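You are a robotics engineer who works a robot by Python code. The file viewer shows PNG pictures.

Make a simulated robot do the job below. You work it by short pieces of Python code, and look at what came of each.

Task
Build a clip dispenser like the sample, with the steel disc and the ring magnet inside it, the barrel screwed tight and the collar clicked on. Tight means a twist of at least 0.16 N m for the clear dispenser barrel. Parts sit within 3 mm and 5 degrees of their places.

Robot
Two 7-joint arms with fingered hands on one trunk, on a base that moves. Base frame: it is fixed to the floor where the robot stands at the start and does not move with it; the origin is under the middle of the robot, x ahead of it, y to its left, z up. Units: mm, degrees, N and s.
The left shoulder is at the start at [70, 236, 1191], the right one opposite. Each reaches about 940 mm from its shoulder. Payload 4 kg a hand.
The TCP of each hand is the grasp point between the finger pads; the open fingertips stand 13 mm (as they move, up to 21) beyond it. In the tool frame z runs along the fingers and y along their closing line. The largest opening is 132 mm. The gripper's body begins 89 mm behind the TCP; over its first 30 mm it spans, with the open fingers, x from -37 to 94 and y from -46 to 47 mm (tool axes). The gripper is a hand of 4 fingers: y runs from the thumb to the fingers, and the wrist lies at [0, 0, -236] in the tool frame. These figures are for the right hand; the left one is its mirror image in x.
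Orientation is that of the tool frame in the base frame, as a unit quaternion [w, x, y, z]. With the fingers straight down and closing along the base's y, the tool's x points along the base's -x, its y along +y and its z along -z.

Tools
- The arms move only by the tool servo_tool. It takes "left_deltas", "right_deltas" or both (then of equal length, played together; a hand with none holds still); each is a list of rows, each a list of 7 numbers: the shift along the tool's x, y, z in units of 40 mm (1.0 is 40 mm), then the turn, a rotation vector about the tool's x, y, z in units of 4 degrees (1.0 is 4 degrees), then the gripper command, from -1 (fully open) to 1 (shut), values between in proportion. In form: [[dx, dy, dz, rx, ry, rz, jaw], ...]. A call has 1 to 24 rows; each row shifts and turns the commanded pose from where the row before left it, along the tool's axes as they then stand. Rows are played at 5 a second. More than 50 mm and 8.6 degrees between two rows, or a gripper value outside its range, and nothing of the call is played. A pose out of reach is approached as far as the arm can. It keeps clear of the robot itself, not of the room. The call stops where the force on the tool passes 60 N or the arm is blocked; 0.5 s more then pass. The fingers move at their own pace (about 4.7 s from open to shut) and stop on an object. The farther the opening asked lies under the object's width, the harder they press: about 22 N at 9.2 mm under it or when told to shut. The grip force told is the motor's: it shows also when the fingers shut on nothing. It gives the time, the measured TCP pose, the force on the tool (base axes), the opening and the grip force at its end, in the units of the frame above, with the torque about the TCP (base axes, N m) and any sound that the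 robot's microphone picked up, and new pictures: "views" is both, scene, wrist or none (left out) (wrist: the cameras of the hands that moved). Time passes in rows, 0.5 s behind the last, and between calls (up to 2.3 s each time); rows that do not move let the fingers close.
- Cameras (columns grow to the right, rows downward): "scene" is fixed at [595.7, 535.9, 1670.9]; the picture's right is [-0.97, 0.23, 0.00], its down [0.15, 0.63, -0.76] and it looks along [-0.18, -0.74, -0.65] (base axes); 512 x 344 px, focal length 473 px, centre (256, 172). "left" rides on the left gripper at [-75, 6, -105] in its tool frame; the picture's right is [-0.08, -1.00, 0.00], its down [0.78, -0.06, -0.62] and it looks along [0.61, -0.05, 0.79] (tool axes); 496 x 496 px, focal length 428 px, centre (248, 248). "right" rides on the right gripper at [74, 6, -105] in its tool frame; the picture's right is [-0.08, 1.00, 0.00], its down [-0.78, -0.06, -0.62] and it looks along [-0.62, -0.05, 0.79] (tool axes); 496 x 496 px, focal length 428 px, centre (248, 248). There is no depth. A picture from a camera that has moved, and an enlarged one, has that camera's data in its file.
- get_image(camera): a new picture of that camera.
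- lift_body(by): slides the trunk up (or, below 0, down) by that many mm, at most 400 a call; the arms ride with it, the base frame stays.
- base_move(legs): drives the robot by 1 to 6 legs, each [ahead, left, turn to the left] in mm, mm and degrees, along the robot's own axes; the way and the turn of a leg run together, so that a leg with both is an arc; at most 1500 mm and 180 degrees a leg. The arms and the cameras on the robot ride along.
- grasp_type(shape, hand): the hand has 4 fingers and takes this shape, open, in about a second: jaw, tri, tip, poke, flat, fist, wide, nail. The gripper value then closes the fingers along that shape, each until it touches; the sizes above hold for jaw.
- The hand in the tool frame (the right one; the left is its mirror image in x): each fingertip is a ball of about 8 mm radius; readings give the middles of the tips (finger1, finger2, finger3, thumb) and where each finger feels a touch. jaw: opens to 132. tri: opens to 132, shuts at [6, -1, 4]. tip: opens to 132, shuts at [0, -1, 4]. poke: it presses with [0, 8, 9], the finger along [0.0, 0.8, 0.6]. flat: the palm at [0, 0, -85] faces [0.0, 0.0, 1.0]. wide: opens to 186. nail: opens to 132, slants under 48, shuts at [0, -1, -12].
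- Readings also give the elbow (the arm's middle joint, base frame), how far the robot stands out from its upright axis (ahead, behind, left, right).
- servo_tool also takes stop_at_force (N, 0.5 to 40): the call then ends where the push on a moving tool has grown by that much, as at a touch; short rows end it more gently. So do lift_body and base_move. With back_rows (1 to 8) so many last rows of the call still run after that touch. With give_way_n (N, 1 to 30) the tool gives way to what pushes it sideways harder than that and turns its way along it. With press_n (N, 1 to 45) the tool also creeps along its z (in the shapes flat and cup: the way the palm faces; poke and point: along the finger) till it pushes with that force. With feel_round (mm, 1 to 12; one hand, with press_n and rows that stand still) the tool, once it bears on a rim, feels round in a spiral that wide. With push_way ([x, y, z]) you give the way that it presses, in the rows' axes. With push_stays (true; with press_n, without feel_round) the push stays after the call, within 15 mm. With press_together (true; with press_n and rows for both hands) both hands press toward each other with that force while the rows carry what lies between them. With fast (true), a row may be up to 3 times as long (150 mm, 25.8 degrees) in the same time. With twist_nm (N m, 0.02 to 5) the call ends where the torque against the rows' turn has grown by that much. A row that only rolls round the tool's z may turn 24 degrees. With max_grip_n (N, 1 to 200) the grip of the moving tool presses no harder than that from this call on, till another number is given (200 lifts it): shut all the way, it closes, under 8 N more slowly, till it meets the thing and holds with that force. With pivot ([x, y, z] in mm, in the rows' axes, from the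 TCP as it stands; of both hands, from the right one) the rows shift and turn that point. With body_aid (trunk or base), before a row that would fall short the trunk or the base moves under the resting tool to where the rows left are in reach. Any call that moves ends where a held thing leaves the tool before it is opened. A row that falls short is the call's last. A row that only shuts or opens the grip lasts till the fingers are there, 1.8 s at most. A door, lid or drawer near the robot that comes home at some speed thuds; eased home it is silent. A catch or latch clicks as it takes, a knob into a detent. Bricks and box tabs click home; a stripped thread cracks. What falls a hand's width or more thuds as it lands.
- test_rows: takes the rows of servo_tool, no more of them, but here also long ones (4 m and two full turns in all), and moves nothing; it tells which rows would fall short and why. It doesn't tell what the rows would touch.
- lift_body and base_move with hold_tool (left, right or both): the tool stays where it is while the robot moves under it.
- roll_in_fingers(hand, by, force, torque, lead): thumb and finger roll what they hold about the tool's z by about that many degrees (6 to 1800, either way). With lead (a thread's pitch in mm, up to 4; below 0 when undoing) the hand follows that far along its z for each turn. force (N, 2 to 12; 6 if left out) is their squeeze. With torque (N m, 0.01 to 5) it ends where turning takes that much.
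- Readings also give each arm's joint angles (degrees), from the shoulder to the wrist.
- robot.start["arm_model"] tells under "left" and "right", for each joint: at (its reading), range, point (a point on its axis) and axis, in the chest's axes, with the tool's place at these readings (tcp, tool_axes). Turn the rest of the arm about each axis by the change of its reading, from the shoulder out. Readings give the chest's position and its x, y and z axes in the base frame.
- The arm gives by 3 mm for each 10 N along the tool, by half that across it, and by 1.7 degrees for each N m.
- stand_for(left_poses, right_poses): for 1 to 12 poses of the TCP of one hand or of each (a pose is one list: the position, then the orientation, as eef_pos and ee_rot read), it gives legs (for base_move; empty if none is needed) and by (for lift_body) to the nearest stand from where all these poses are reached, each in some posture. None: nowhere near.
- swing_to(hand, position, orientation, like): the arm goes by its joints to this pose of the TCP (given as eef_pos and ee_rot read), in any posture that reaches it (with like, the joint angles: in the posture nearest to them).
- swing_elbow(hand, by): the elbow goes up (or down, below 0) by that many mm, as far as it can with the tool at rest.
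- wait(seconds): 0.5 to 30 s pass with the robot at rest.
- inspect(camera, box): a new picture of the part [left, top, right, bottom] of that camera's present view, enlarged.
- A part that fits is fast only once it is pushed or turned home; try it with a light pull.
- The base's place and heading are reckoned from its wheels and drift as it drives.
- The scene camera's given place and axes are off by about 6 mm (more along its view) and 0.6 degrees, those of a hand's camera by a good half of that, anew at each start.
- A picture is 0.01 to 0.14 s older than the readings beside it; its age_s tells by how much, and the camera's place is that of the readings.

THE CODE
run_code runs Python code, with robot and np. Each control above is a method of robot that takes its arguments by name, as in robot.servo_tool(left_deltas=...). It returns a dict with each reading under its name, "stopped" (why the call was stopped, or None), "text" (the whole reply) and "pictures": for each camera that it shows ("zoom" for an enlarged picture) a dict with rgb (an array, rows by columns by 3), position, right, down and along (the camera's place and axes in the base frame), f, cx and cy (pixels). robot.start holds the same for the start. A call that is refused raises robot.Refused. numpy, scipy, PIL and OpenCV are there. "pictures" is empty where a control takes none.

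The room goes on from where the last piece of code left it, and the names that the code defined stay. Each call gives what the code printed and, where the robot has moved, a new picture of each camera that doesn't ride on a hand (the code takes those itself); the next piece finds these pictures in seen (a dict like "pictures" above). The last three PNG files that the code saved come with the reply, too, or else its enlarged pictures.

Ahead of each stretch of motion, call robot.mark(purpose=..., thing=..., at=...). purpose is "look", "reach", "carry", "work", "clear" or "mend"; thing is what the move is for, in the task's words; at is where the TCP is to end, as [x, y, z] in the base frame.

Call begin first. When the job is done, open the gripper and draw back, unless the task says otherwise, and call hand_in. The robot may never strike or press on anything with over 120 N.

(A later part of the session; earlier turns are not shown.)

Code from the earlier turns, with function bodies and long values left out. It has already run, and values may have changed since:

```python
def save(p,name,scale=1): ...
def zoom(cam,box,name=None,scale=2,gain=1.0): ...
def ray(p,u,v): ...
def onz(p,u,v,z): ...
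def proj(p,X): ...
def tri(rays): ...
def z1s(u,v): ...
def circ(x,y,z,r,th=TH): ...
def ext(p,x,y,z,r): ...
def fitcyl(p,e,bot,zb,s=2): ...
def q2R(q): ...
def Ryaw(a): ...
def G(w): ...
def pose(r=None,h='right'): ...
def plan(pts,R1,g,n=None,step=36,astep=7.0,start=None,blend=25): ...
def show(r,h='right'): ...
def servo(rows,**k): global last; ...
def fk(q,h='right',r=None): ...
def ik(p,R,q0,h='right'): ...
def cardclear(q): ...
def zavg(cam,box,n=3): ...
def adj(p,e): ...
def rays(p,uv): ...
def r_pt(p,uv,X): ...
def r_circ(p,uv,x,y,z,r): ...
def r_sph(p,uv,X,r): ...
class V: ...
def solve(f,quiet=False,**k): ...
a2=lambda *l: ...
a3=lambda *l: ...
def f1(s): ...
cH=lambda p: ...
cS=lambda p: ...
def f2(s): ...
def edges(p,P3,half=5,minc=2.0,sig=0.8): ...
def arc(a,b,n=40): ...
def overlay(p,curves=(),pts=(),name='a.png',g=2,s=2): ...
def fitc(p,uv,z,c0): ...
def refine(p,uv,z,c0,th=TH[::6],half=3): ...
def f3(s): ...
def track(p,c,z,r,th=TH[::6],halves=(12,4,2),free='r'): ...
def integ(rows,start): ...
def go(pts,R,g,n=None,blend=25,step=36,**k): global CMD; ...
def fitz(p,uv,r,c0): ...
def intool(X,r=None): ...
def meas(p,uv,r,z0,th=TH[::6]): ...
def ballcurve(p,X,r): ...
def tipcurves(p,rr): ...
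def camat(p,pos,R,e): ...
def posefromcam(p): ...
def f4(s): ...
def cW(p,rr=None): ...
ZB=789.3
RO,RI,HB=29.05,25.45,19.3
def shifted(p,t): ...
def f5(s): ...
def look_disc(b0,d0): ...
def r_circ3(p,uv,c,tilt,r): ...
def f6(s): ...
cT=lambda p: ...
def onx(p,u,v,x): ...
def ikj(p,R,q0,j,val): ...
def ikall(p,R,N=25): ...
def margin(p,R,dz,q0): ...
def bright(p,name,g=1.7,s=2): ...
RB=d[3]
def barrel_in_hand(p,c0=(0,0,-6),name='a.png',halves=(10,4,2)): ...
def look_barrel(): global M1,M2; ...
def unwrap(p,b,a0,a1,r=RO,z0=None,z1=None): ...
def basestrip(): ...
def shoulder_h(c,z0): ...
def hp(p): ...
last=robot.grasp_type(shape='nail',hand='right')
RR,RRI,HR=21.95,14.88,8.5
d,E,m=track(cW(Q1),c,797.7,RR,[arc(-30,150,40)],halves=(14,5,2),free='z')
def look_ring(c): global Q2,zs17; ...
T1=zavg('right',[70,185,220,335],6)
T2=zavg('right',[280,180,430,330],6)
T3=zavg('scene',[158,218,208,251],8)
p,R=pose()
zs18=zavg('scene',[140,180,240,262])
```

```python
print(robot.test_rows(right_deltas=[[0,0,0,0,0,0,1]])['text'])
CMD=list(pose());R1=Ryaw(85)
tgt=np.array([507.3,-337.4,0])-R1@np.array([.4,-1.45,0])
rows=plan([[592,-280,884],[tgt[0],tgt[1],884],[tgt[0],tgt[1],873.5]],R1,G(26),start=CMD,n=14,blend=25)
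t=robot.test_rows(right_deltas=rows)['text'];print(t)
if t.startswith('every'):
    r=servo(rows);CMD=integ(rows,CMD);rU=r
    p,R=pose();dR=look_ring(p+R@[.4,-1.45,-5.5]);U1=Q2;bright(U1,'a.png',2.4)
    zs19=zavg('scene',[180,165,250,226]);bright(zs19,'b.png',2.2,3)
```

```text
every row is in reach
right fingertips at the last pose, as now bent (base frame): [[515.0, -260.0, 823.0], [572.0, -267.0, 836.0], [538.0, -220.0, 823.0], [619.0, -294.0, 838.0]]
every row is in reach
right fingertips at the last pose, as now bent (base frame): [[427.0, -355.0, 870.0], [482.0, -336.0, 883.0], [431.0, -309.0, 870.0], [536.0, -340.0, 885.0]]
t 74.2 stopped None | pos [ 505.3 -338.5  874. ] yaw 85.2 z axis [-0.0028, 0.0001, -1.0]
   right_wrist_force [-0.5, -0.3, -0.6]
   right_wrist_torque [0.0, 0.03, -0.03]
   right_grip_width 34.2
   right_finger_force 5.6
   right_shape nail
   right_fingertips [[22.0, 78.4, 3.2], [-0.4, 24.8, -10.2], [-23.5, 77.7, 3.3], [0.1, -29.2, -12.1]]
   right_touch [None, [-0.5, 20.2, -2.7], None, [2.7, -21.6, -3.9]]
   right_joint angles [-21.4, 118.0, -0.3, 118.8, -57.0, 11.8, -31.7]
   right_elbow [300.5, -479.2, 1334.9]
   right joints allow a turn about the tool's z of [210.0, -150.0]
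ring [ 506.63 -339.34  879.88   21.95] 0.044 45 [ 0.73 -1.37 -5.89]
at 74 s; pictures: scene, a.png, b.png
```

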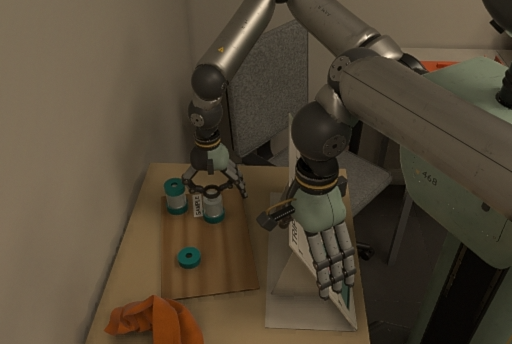

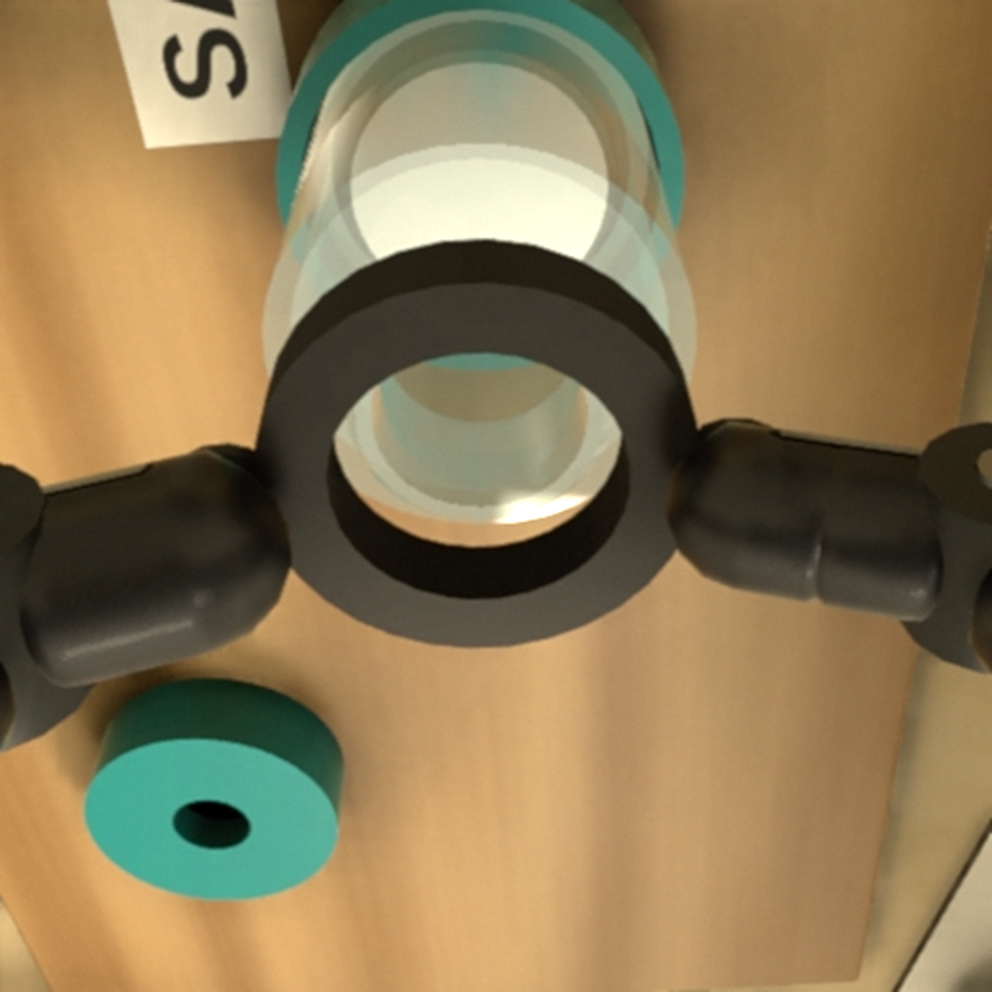

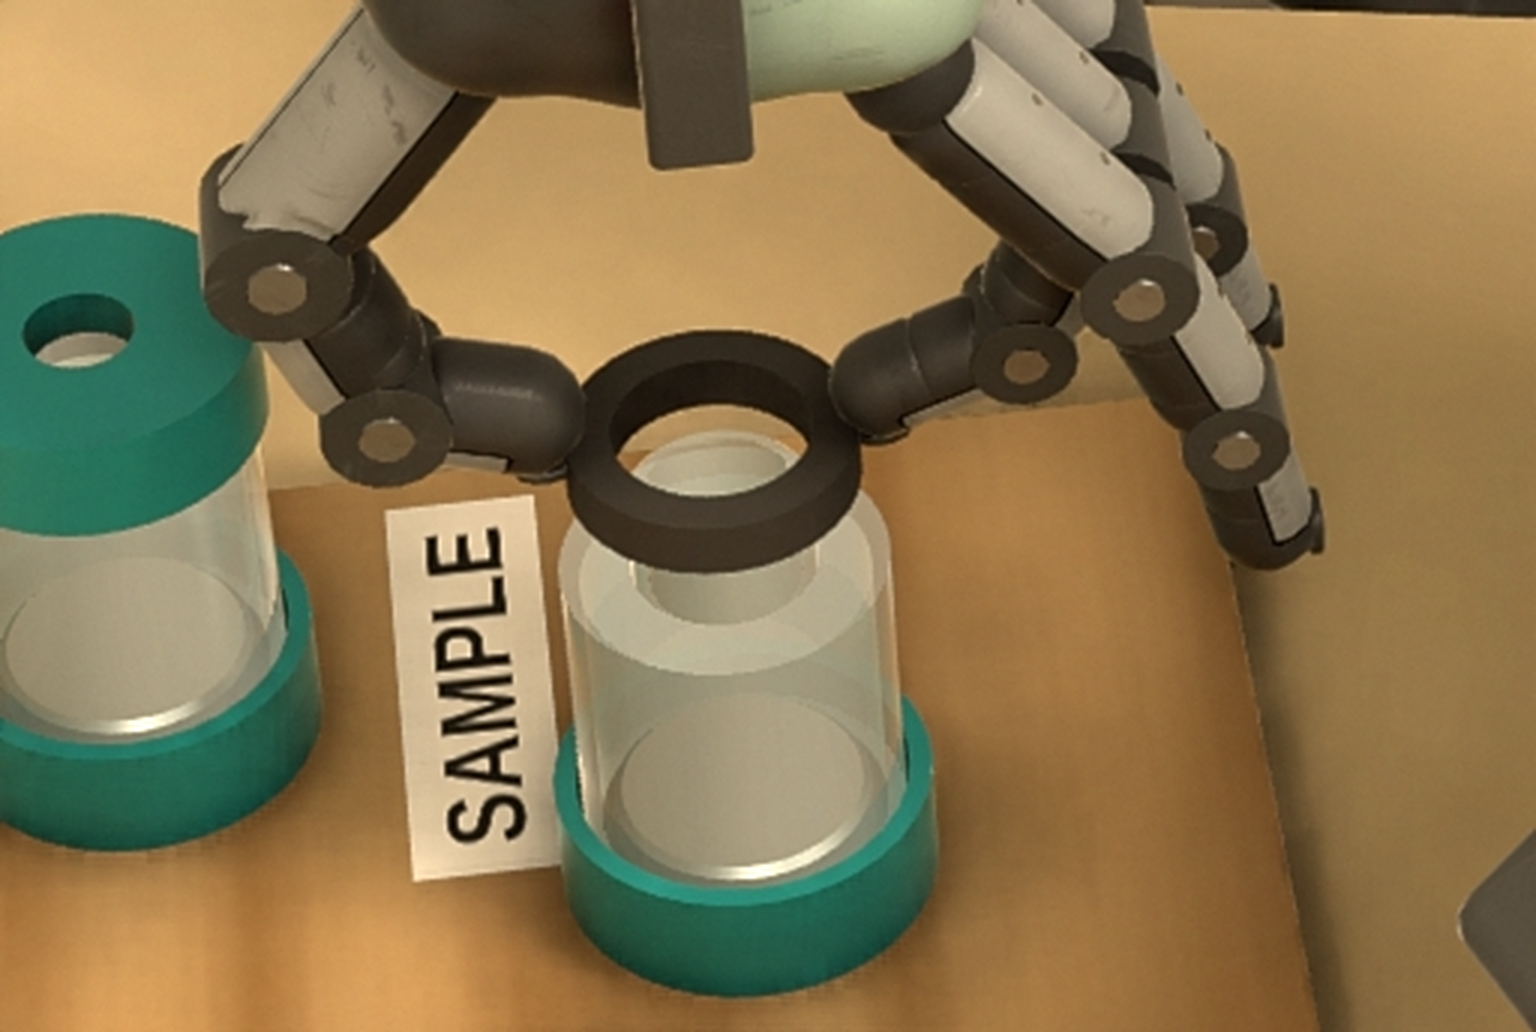

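```python
def f7(s):
    h=cW(U1,rU);c=shifted(cS(zs19),s['t']);b=s['b'];d=s['d']
    return [s['t']/2,r_circ(h,a2(263,335,696,330,480,143,330,198,630,198),*b,RB)/.2,r_circ(h,a2(276,175,685,172),b[0],b[1],b[2]-44.2,RO)/.3,
      r_circ(h,a2(480,283,480,647,257,465),*d,RR)/.15,r_circ(h,a2(328,480,631,477,480,352,480,599),*d,RRI)/.15,r_circ(h,a2(480,239),d[0],d[1],d[2]-HR,RR)/.3,
      r_circ(c,a3(559,570,892,553,720,675),*b,RB)/.25,r_circ(c,a3(740,997),b[0],b[1],b[2]-63.5,RO)/.4,r_circ(c,a3(554,785,936,765,740,905),b[0],b[1],b[2]-44.2,RO)/.4,
      r_circ(c,a3(718,329,705,528),*d,RR)/.25,r_circ(c,a3(718,360,710,496,611,432,812,425),*d,RRI)/.25,r_circ(c,a3(712,573),d[0],d[1],d[2]-HR,RR)/.3]
S7=solve(f7,t=np.zeros(3),b=[507,-338,853],d=[507,-339,880]);off=S7['b']-S7['d'];print('neck-ring',off)
U2=zavg('right',[95,290,215,410]);bright(U2,'a.png',2)
```

```text
t [-1.44 -0.86  0.88] +- [0.22 1.52 1.42]
b [ 506.57 -338.46  853.23] +- [0.11 0.19 0.42]
d [ 506.5  -339.02  879.41] +- [0.11 0.23 0.3 ]
rms 0.6072140050562904 max 1.4542391141067887
neck-ring [  0.07   0.57 -26.18]
at 74 s; pictures: a.png
```

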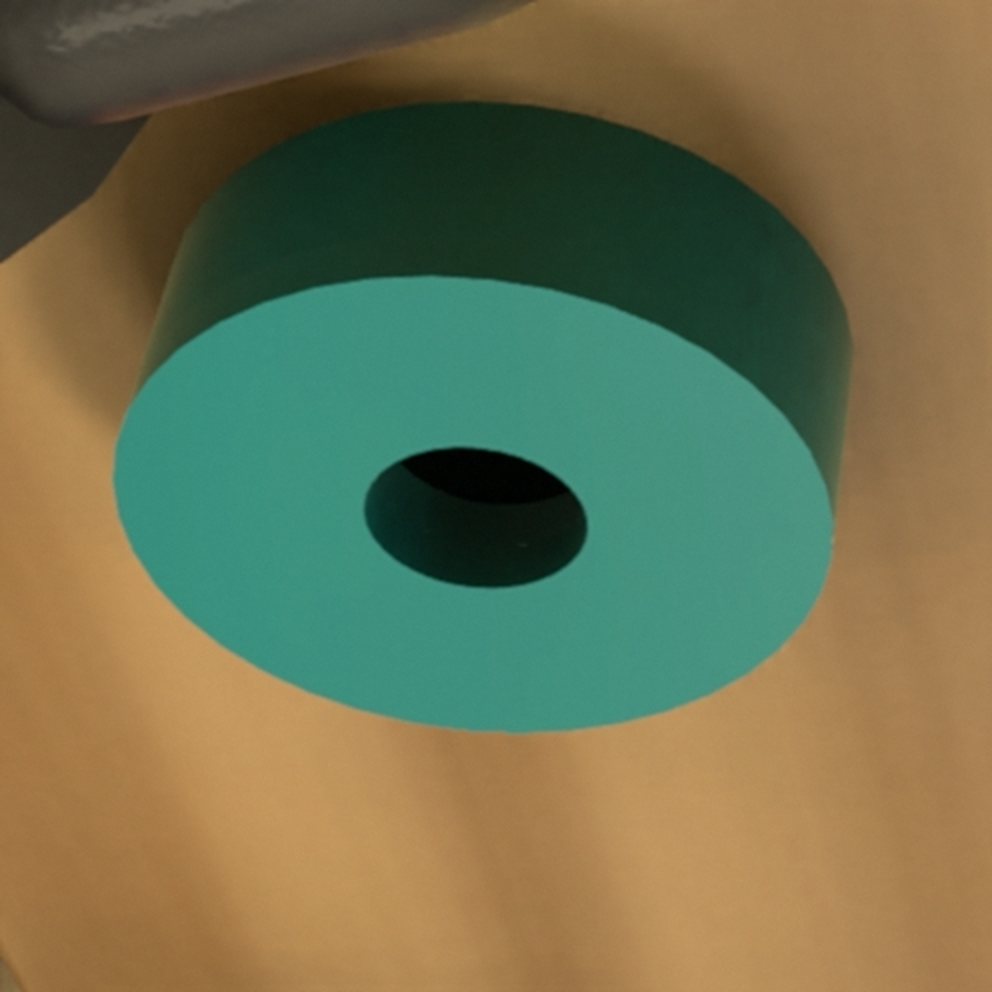

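```python
P=CMD[0]+[off[0],off[1],0]
rows=plan([P+[0,0,-1.5]],None,G(26),n=1,start=CMD);mid=integ(rows,CMD)
rows+=plan([P+[0,0,-19]],None,G(26),n=10,start=mid)
r=servo(rows,stop_at_force=1.8);CMD=[np.r_[P[:2],pose()[0][2]],CMD[1]] if r['stopped'] else integ(rows,CMD)
p,R=pose();dR=look_ring(p+R@[.5,-1.4,-5.5]);bright(Q2,'a.png',2.4)
zs19=zavg('scene',[180,165,250,226]);bright(zs19,'b.png',2.2,3)
```

```text
t 76.8 stopped stopped in row 11 (right hand): the force on the tool changed by as much as was asked; the commanded pose now lies on the row's line, as far along as the tool got | pos [ 505.8 -336.9  856.3] yaw 85.1 z axis [-0.0043, -0.0012, -1.0]
   right_wrist_force [-1.1, 0.4, 0.9]
   right_wrist_torque [0.03, 0.03, -0.01]
   right_grip_width 33.9
   right_finger_force 6.3
   right_shape nail
   right_fingertips [[22.0, 78.4, 3.2], [0.2, 24.7, -10.8], [-23.5, 77.7, 3.3], [0.1, -29.2, -12.1]]
   right_touch [None, [-1.3, 20.6, -2.6], None, [1.7, -20.7, -3.1]]
   right_joint angles [-25.3, 117.6, 0.8, 117.8, -55.2, 10.2, -31.7]
   right_elbow [308.3, -472.6, 1327.0]
   right joints allow a turn about the tool's z of [210.0, -150.0]
   stopped in row 11 (right hand) the force on the tool changed by as much as was asked; the commanded pose now lies on the row's line, as far along as the tool got
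ring [ 507.11 -337.56  862.02   21.95] 0.039 45 [ 0.55 -1.34 -5.72]
at 77 s; pictures: scene, a.png, b.png
```

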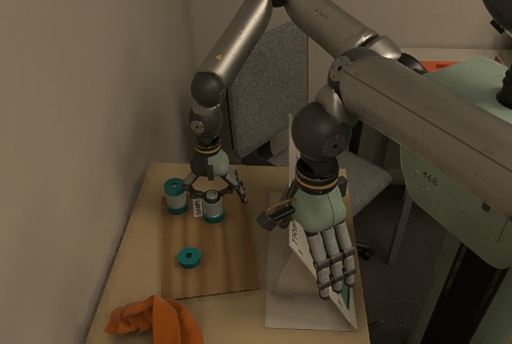

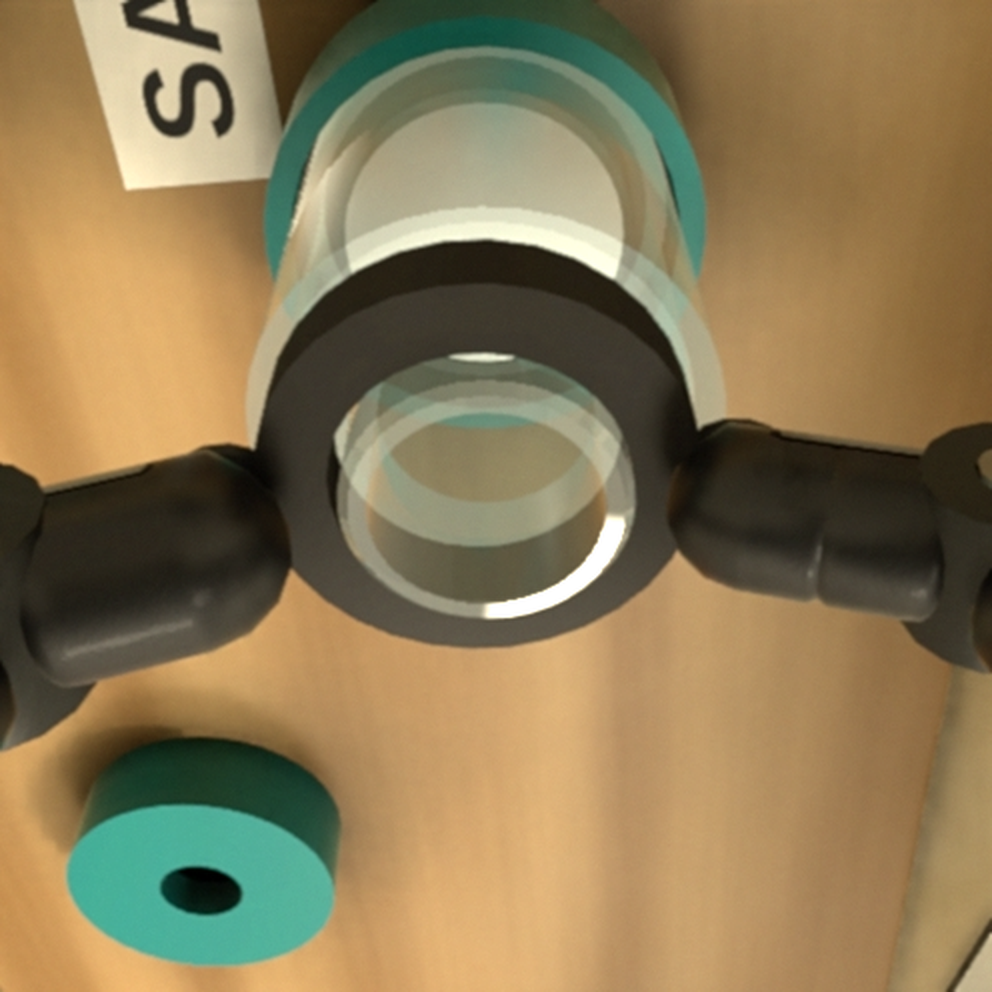

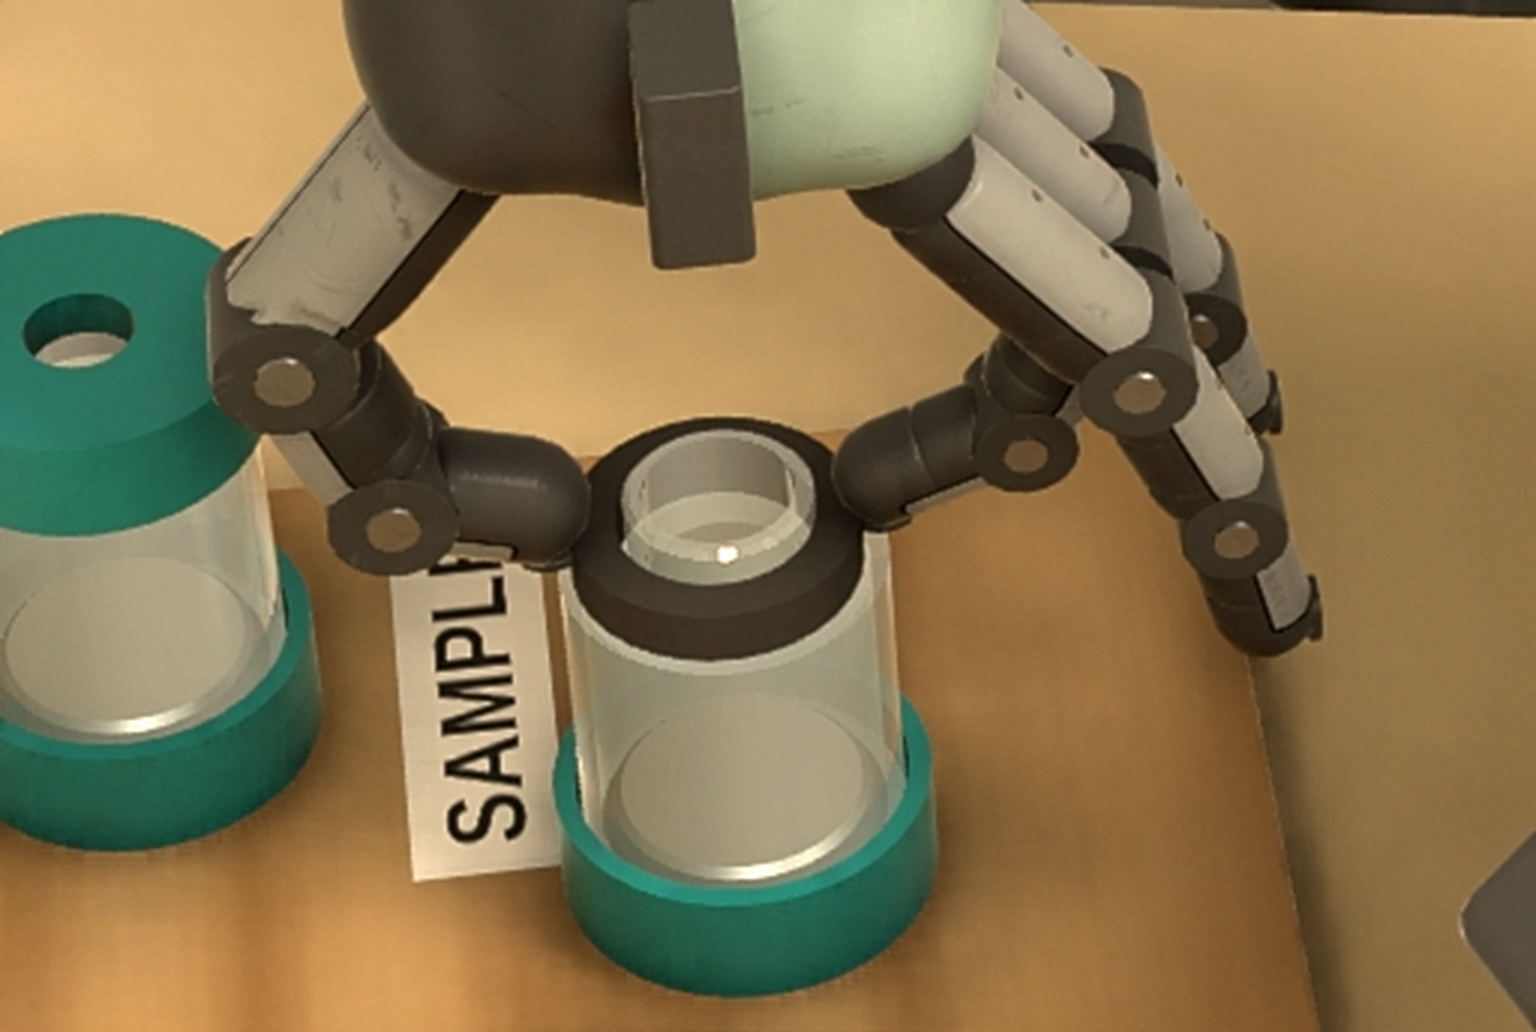

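```python
robot.mark(purpose='clear',thing='ring magnet',at=[506,-337,885])
r=servo([[0,0,0,0,0,0,G(47)]],max_grip_n=200)
robot.mark(purpose='reach',thing='collar',at=[587.6,-205.3,805.5])
rows=plan([[CMD[0][0],CMD[0][1],890],[560,-255,890],[587.6,-205.3,852]],Ryaw(85),G(75),start=CMD,n=11,blend=20)
t=robot.test_rows(right_deltas=rows)['text'];print(t)
if t.startswith('every'):
    r=servo(rows);CMD=integ(rows,CMD)
    last=robot.grasp_type(shape='jaw',hand='right');show(last)
    V1=zavg('right',[160,60,340,240]);RC=27.0
    d,E,m=track(cW(V1),[587.6,-205.3],806.3,RC,arc(-30,210),halves=(14,4,2));print(d,m,intool(d),posefromcam(V1)[0])
    overlay(cW(V1),[circ(d[0],d[1],ZB,d[3])],[E],'a.png',1.8)
    zs20=zavg('scene',[150,150,260,275]);bright(zs20,'b.png',2,3)
```

```text
t 78.3 stopped None | pos [ 505.8 -336.4  856.1] yaw 85.1 z axis [-0.0015, -0.0014, -1.0]
   left_mean force [-0.02, 0.17, -0.13]
   right_wrist_force [-0.1, 0.2, 0.4]
   right_mean force [-0.3, -0.01, 0.46]
   right_wrist_torque [0.02, -0.02, 0.0]
   right_grip_width 47.9
   right_finger_force 0.0
   right_shape nail
   right_fingertips [[23.4, 98.5, -9.6], [-0.4, 31.2, -10.0], [-23.3, 101.0, -11.2], [-0.1, -34.1, -12.2]]
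   right_joint angles [-25.3, 117.6, 0.8, 118.0, -55.2, 10.1, -31.6]
   right_elbow [308.3, -472.6, 1327.0]
   right joints allow a turn about the tool's z of [210.0, -150.0]
every row is in reach
right fingertips at the last pose, as now bent (base frame): [[487.0, -221.0, 861.0], [557.0, -203.0, 862.0], [489.0, -175.0, 863.0], [622.0, -209.0, 864.0]]
t 81.0 stopped None | pos [ 585.9 -207.5  849.2] yaw 85.5 z axis [-0.0056, 0.0002, -1.0]
   right_wrist_force [-0.6, 0.0, 0.9]
   right_wrist_torque [-0.01, 0.02, 0.0]
   right_grip_width 76.2
   right_finger_force 0.0
   right_shape nail
   right_fingertips [[22.5, 102.9, -11.9], [0.0, 45.9, 4.7], [-22.5, 102.1, -11.9], [0.0, -47.5, 2.9]]
   right_joint angles [-51.0, 138.1, 23.5, 106.0, -46.9, 17.5, -15.7]
   right_elbow [409.1, -358.8, 1336.6]
   right joints allow a turn about the tool's z of [190.0, -160.0]
t 81.9 stopped None | pos [ 585.8 -207.7  849.5] yaw 85.5 z axis [-0.0042, 0.0016, -1.0]
   right_wrist_force [-0.4, -0.3, 0.3]
   right_wrist_torque [0.0, -0.03, -0.01]
   right_grip_width 130.1
   right_finger_force 0.1
   right_shape jaw
   right_fingertips [[22.3, 73.9, 5.3], [0.0, 72.9, 4.8], [-23.5, 75.7, 5.1], [-0.3, -73.0, 4.1]]
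   right_joint angles [-50.9, 138.0, 23.5, 106.1, -46.9, 17.4, -15.7]
   right_elbow [408.9, -360.5, 1334.5]
[ 587.   -206.61  806.3    26.74] 0.022 [-1.13 -1.29 43.2 ] [ 585.87 -206.36  850.45]
at 82 s; pictures: scene, a.png, b.png
```

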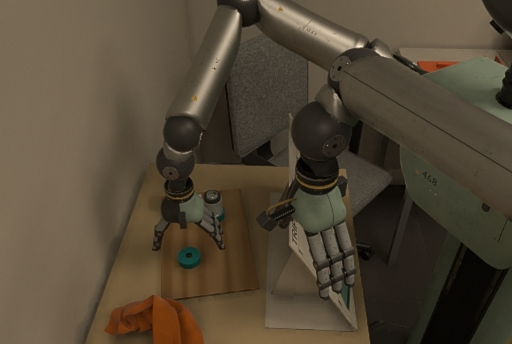

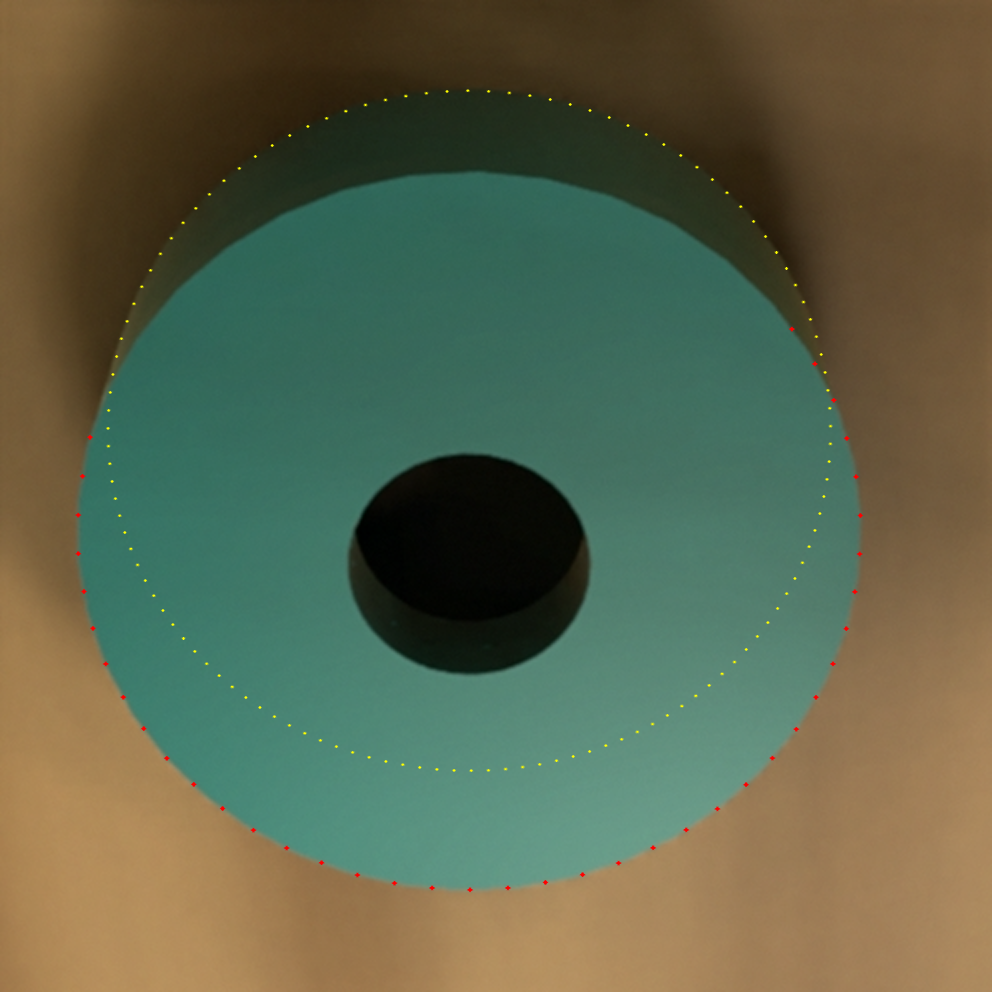

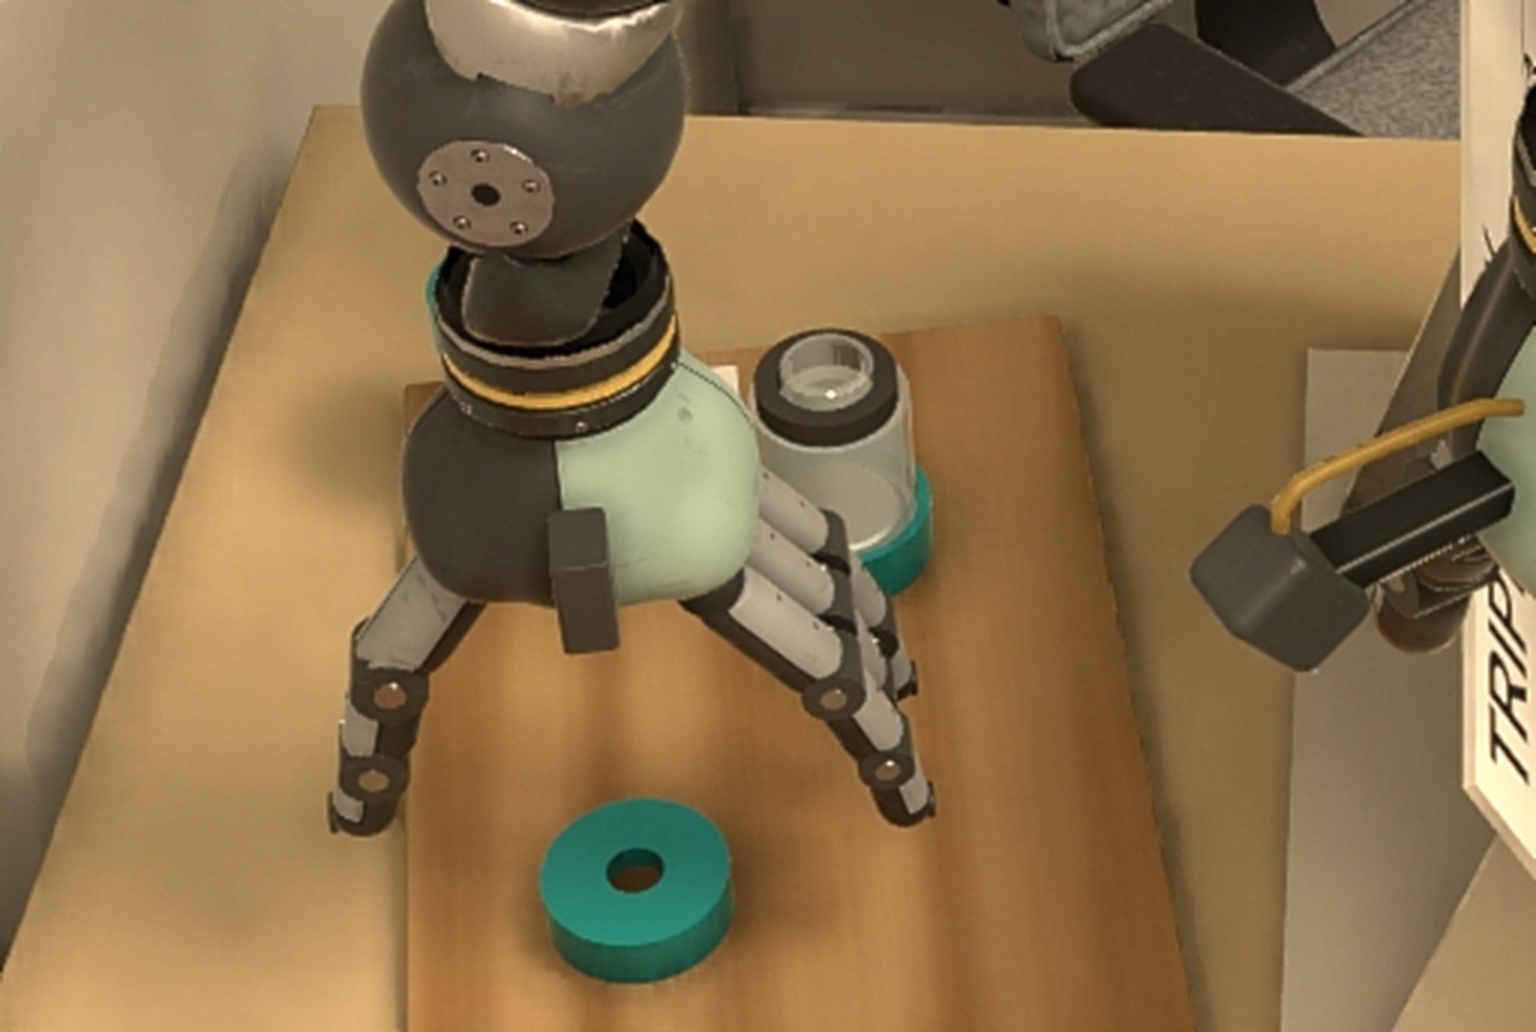

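```python
RC=26.9;d=fitz(cW(V1),E,RC,d[:3]);print(d,intool(d))
p,R=pose();CMD=[p,R]
tgt=d-Ryaw(85)@np.array([.3,-.6,-1.0])
r=go([tgt+[0,0,12],tgt],Ryaw(85),G(64),n=14,blend=6)
W0=zavg('right',[100,80,420,400]);d,E,m=track(cW(W0),d,d[2],RC,arc(20,160),halves=(16,5,2),free='z');print(d,m,intool(d))
e=intool(d)
if abs(e[0])<2.5 and abs(e[1]+.6)<2.5 and e[2]<0.8:
    r=servo([[0,0,0,0,0,0,1]])
W1=zavg('right',[100,80,420,400]);d,E,m=track(cW(W1),d,d[2],RC,[arc(20,110),arc(260,340)],halves=(10,4,2),free='z');print(d,m,intool(d));dC=intool(d)
overlay(cW(W1),[],[E],'a.png',2)
```

```text
[ 587.07 -206.17  805.42] [-1.57 -1.33 44.08]
t 85.2 stopped None | pos [ 588.3 -202.2  807.1] yaw 85.1 z axis [0.0042, -0.0016, -1.0]
   right_wrist_force [0.3, -0.4, -0.4]
   right_wrist_torque [-0.04, 0.01, 0.0]
   right_grip_width 64.1
   right_finger_force 0.0
   right_shape jaw
   right_fingertips [[23.4, 38.7, 4.5], [-0.2, 38.8, 3.7], [-23.5, 40.1, 4.8], [0.4, -41.6, 4.2]]
   right_joint angles [-57.6, 139.2, 23.9, 103.8, -43.0, 13.7, -14.6]
   right_elbow [424.3, -347.5, 1313.3]
   right joints allow a turn about the tool's z of [190.0, -160.0]
cmd [ 586.5  -205.82  804.42]
[ 587.86 -204.67  806.55   26.9 ] 0.018 [2.5  0.22 0.55]
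[ 587.83 -204.86  806.74   26.9 ] 0.03 [2.69 0.24 0.36]
at 85 s; pictures: scene, a.png
```

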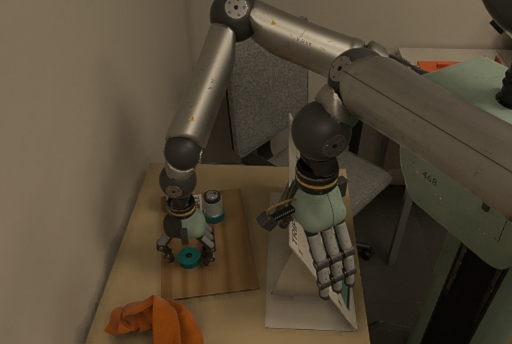

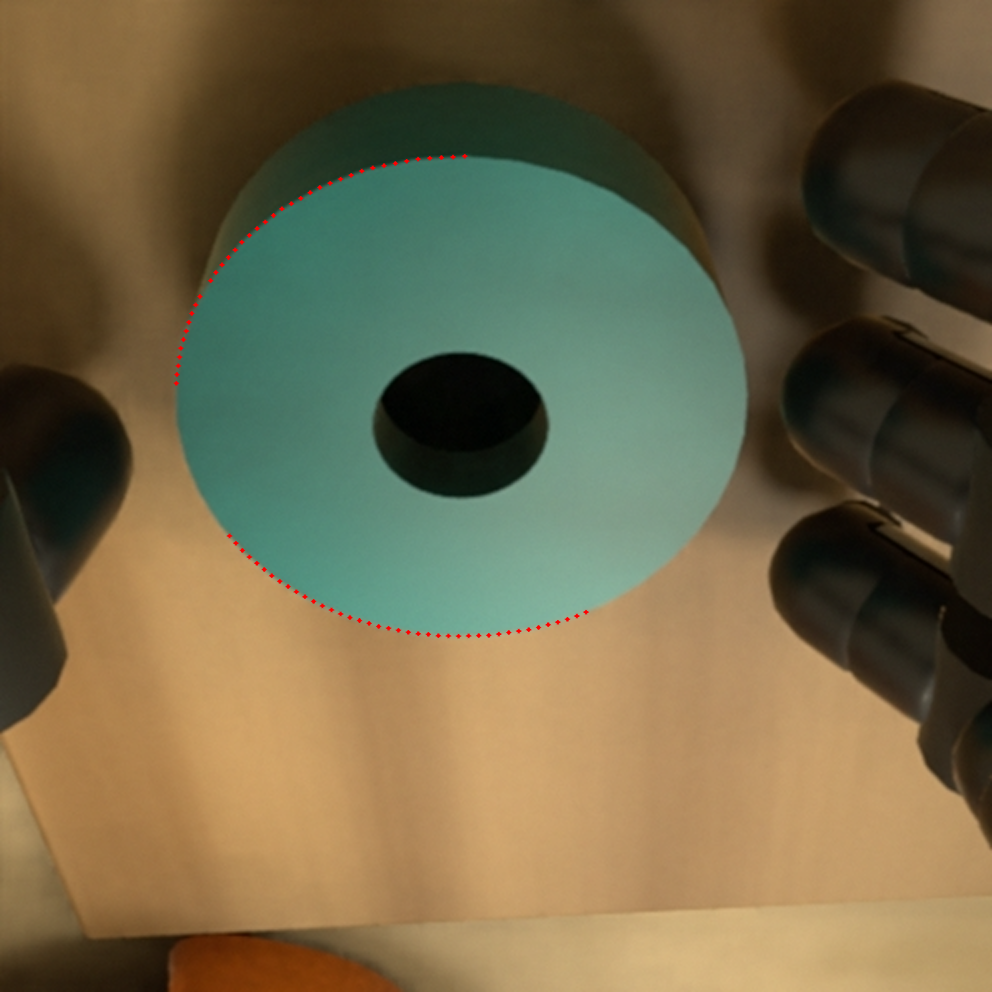

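```python
CMD=[CMD[0]+[1.8,2.4,2.5],CMD[1]]
rows=[[2.3/40,.6/40,2.0/40,0,0,0,G(64)],[0,0,0,0,0,0,1]]
r=servo(rows);CMD=integ(rows,CMD);p,R=pose()
def collar_in_hand(c,name='a.png'):
    global W1
    W1=zavg('right',[100,40,420,360]);d,E,m=track(cT(W1),c,c[2],RC,[arc(-75,5,25),arc(-215,-110,30)],halves=(14,4,2),free='z');print('collar top in tool',d,m,len(E))
    overlay(cT(W1),[],[E],name,2);return d[:3],E
dC,E=collar_in_hand([.3,-.4,-1.5])
print(solve(lambda s:[r_circ3(cT(W1),E,s['d'],s['tilt'],RC)/.1],True,d=dC,tilt=[0,0]))
```

```text
t 87.5 stopped None | pos [ 589.2 -206.4  806. ] yaw 85.1 z axis [0.0042, -0.0016, -1.0]
   right_wrist_force [-0.1, 0.5, -0.5]
   right_wrist_torque [-0.02, 0.01, -0.01]
   right_grip_width 41.1
   right_finger_force 21.7
   right_shape jaw
   right_fingertips [[23.5, 19.7, 5.1], [0.1, 31.0, 5.1], [-22.7, 21.1, 6.0], [0.0, -33.7, 3.1]]
   right_touch [[19.1, 16.7, 4.3], [0.4, 25.4, 5.1], [-19.7, 17.0, 4.5], [-0.8, -27.2, 2.9]]
   right_joint angles [-57.7, 139.0, 23.7, 103.8, -42.8, 13.5, -14.9]
   right_elbow [425.5, -350.9, 1309.4]
   right joints allow a turn about the tool's z of [190.0, -160.0]
collar top in tool [-0.29 -1.72 -1.61 26.9 ] 0.035 55
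{'d': array([-0.1 , -1.6 , -1.88]), 'tilt': array([ 0.19, -0.24])}
at 88 s; pictures: scene, a.png
```

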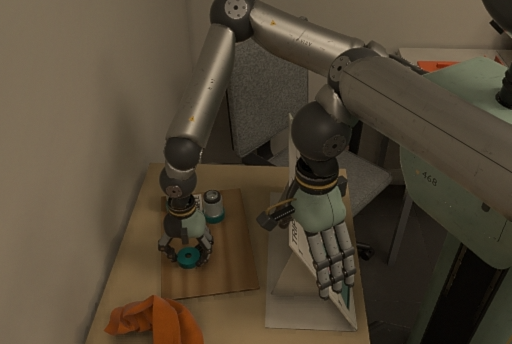

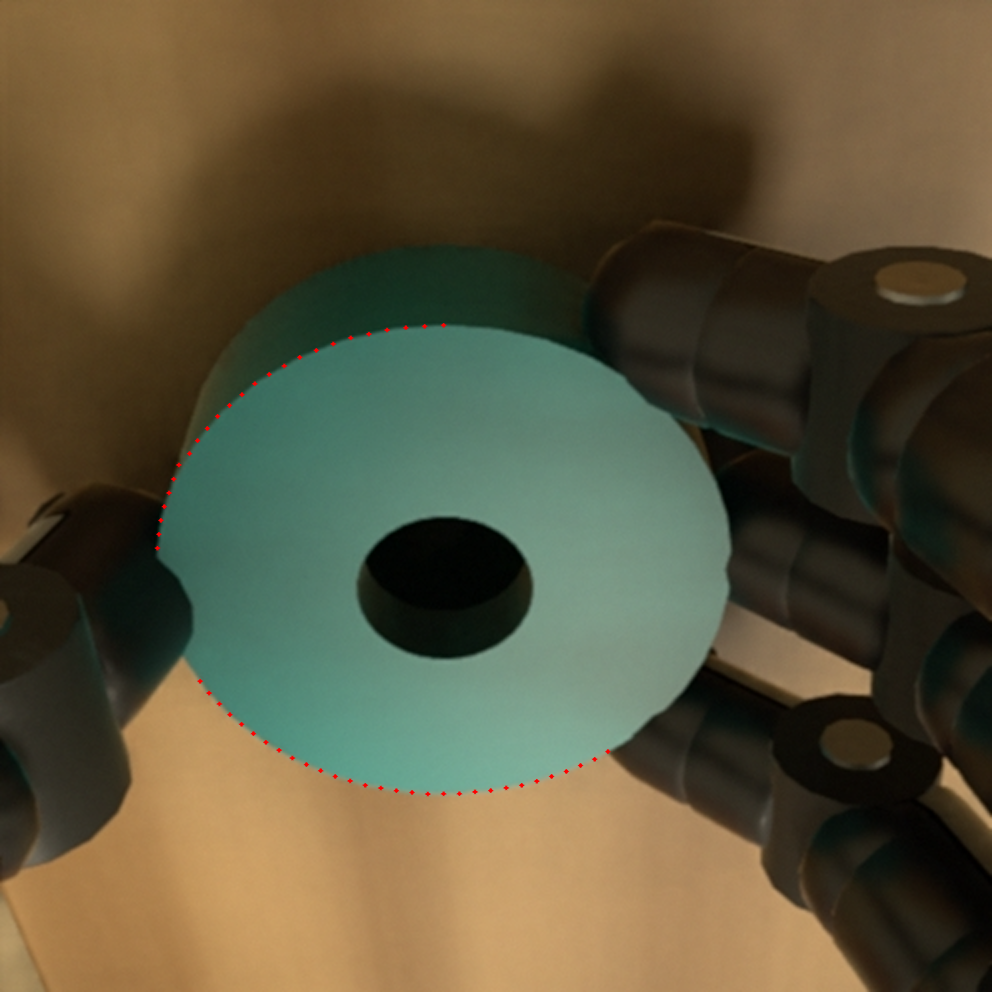

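```python
robot.mark(purpose='carry',thing='collar',at=[506,-337.5,870])
R1=Ryaw(85);tgt=np.array([507.2,-337.6,0])-R1@np.array([-.2,-1.7,0])
rows=plan([[585,-212,898],[tgt[0],tgt[1],898],[tgt[0],tgt[1],884]],R1,1.0,start=CMD,n=15,blend=35)
t=robot.test_rows(right_deltas=rows)['text'];print(t)
if t.startswith('every'):
    r=servo(rows);CMD=integ(rows,CMD);rX=r
    dC,EC=collar_in_hand(dC);X1=W1;bright(X1,'a.png',2.2)
    zs21=zavg('scene',[180,165,250,226]);bright(zs21,'b.png',2.2,3)
```

```text
every row is in reach
right fingertips at the last pose, as now bent (base frame): [[484.0, -360.0, 879.0], [476.0, -336.0, 879.0], [487.0, -314.0, 879.0], [540.0, -341.0, 881.0]]
t 90.8 stopped None | pos [ 505.7 -339.1  882.6] yaw 85.1 z axis [0.0042, -0.0016, -1.0]
   right_wrist_force [0.6, 0.8, -0.5]
   right_wrist_torque [0.0, 0.0, 0.01]
   right_grip_width 41.1
   right_finger_force 23.1
   right_shape jaw
   right_fingertips [[23.5, 19.7, 5.1], [-0.6, 30.2, 4.3], [-22.7, 21.1, 6.0], [0.0, -33.7, 3.1]]
   right_touch [[19.3, 17.3, 4.9], [1.3, 24.9, 5.1], [-20.3, 16.5, 4.4], [-0.6, -28.3, 3.1]]
   right_joint angles [-18.5, 117.4, -0.8, 119.5, -59.0, 12.3, -31.9]
   right_elbow [292.9, -483.0, 1334.3]
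   right joints allow a turn about the tool's z of [200.0, -150.0]
collar top in tool [-0.14 -1.8  -1.93 26.9 ] 0.035 54
at 91 s; pictures: scene, a.png, b.png
```

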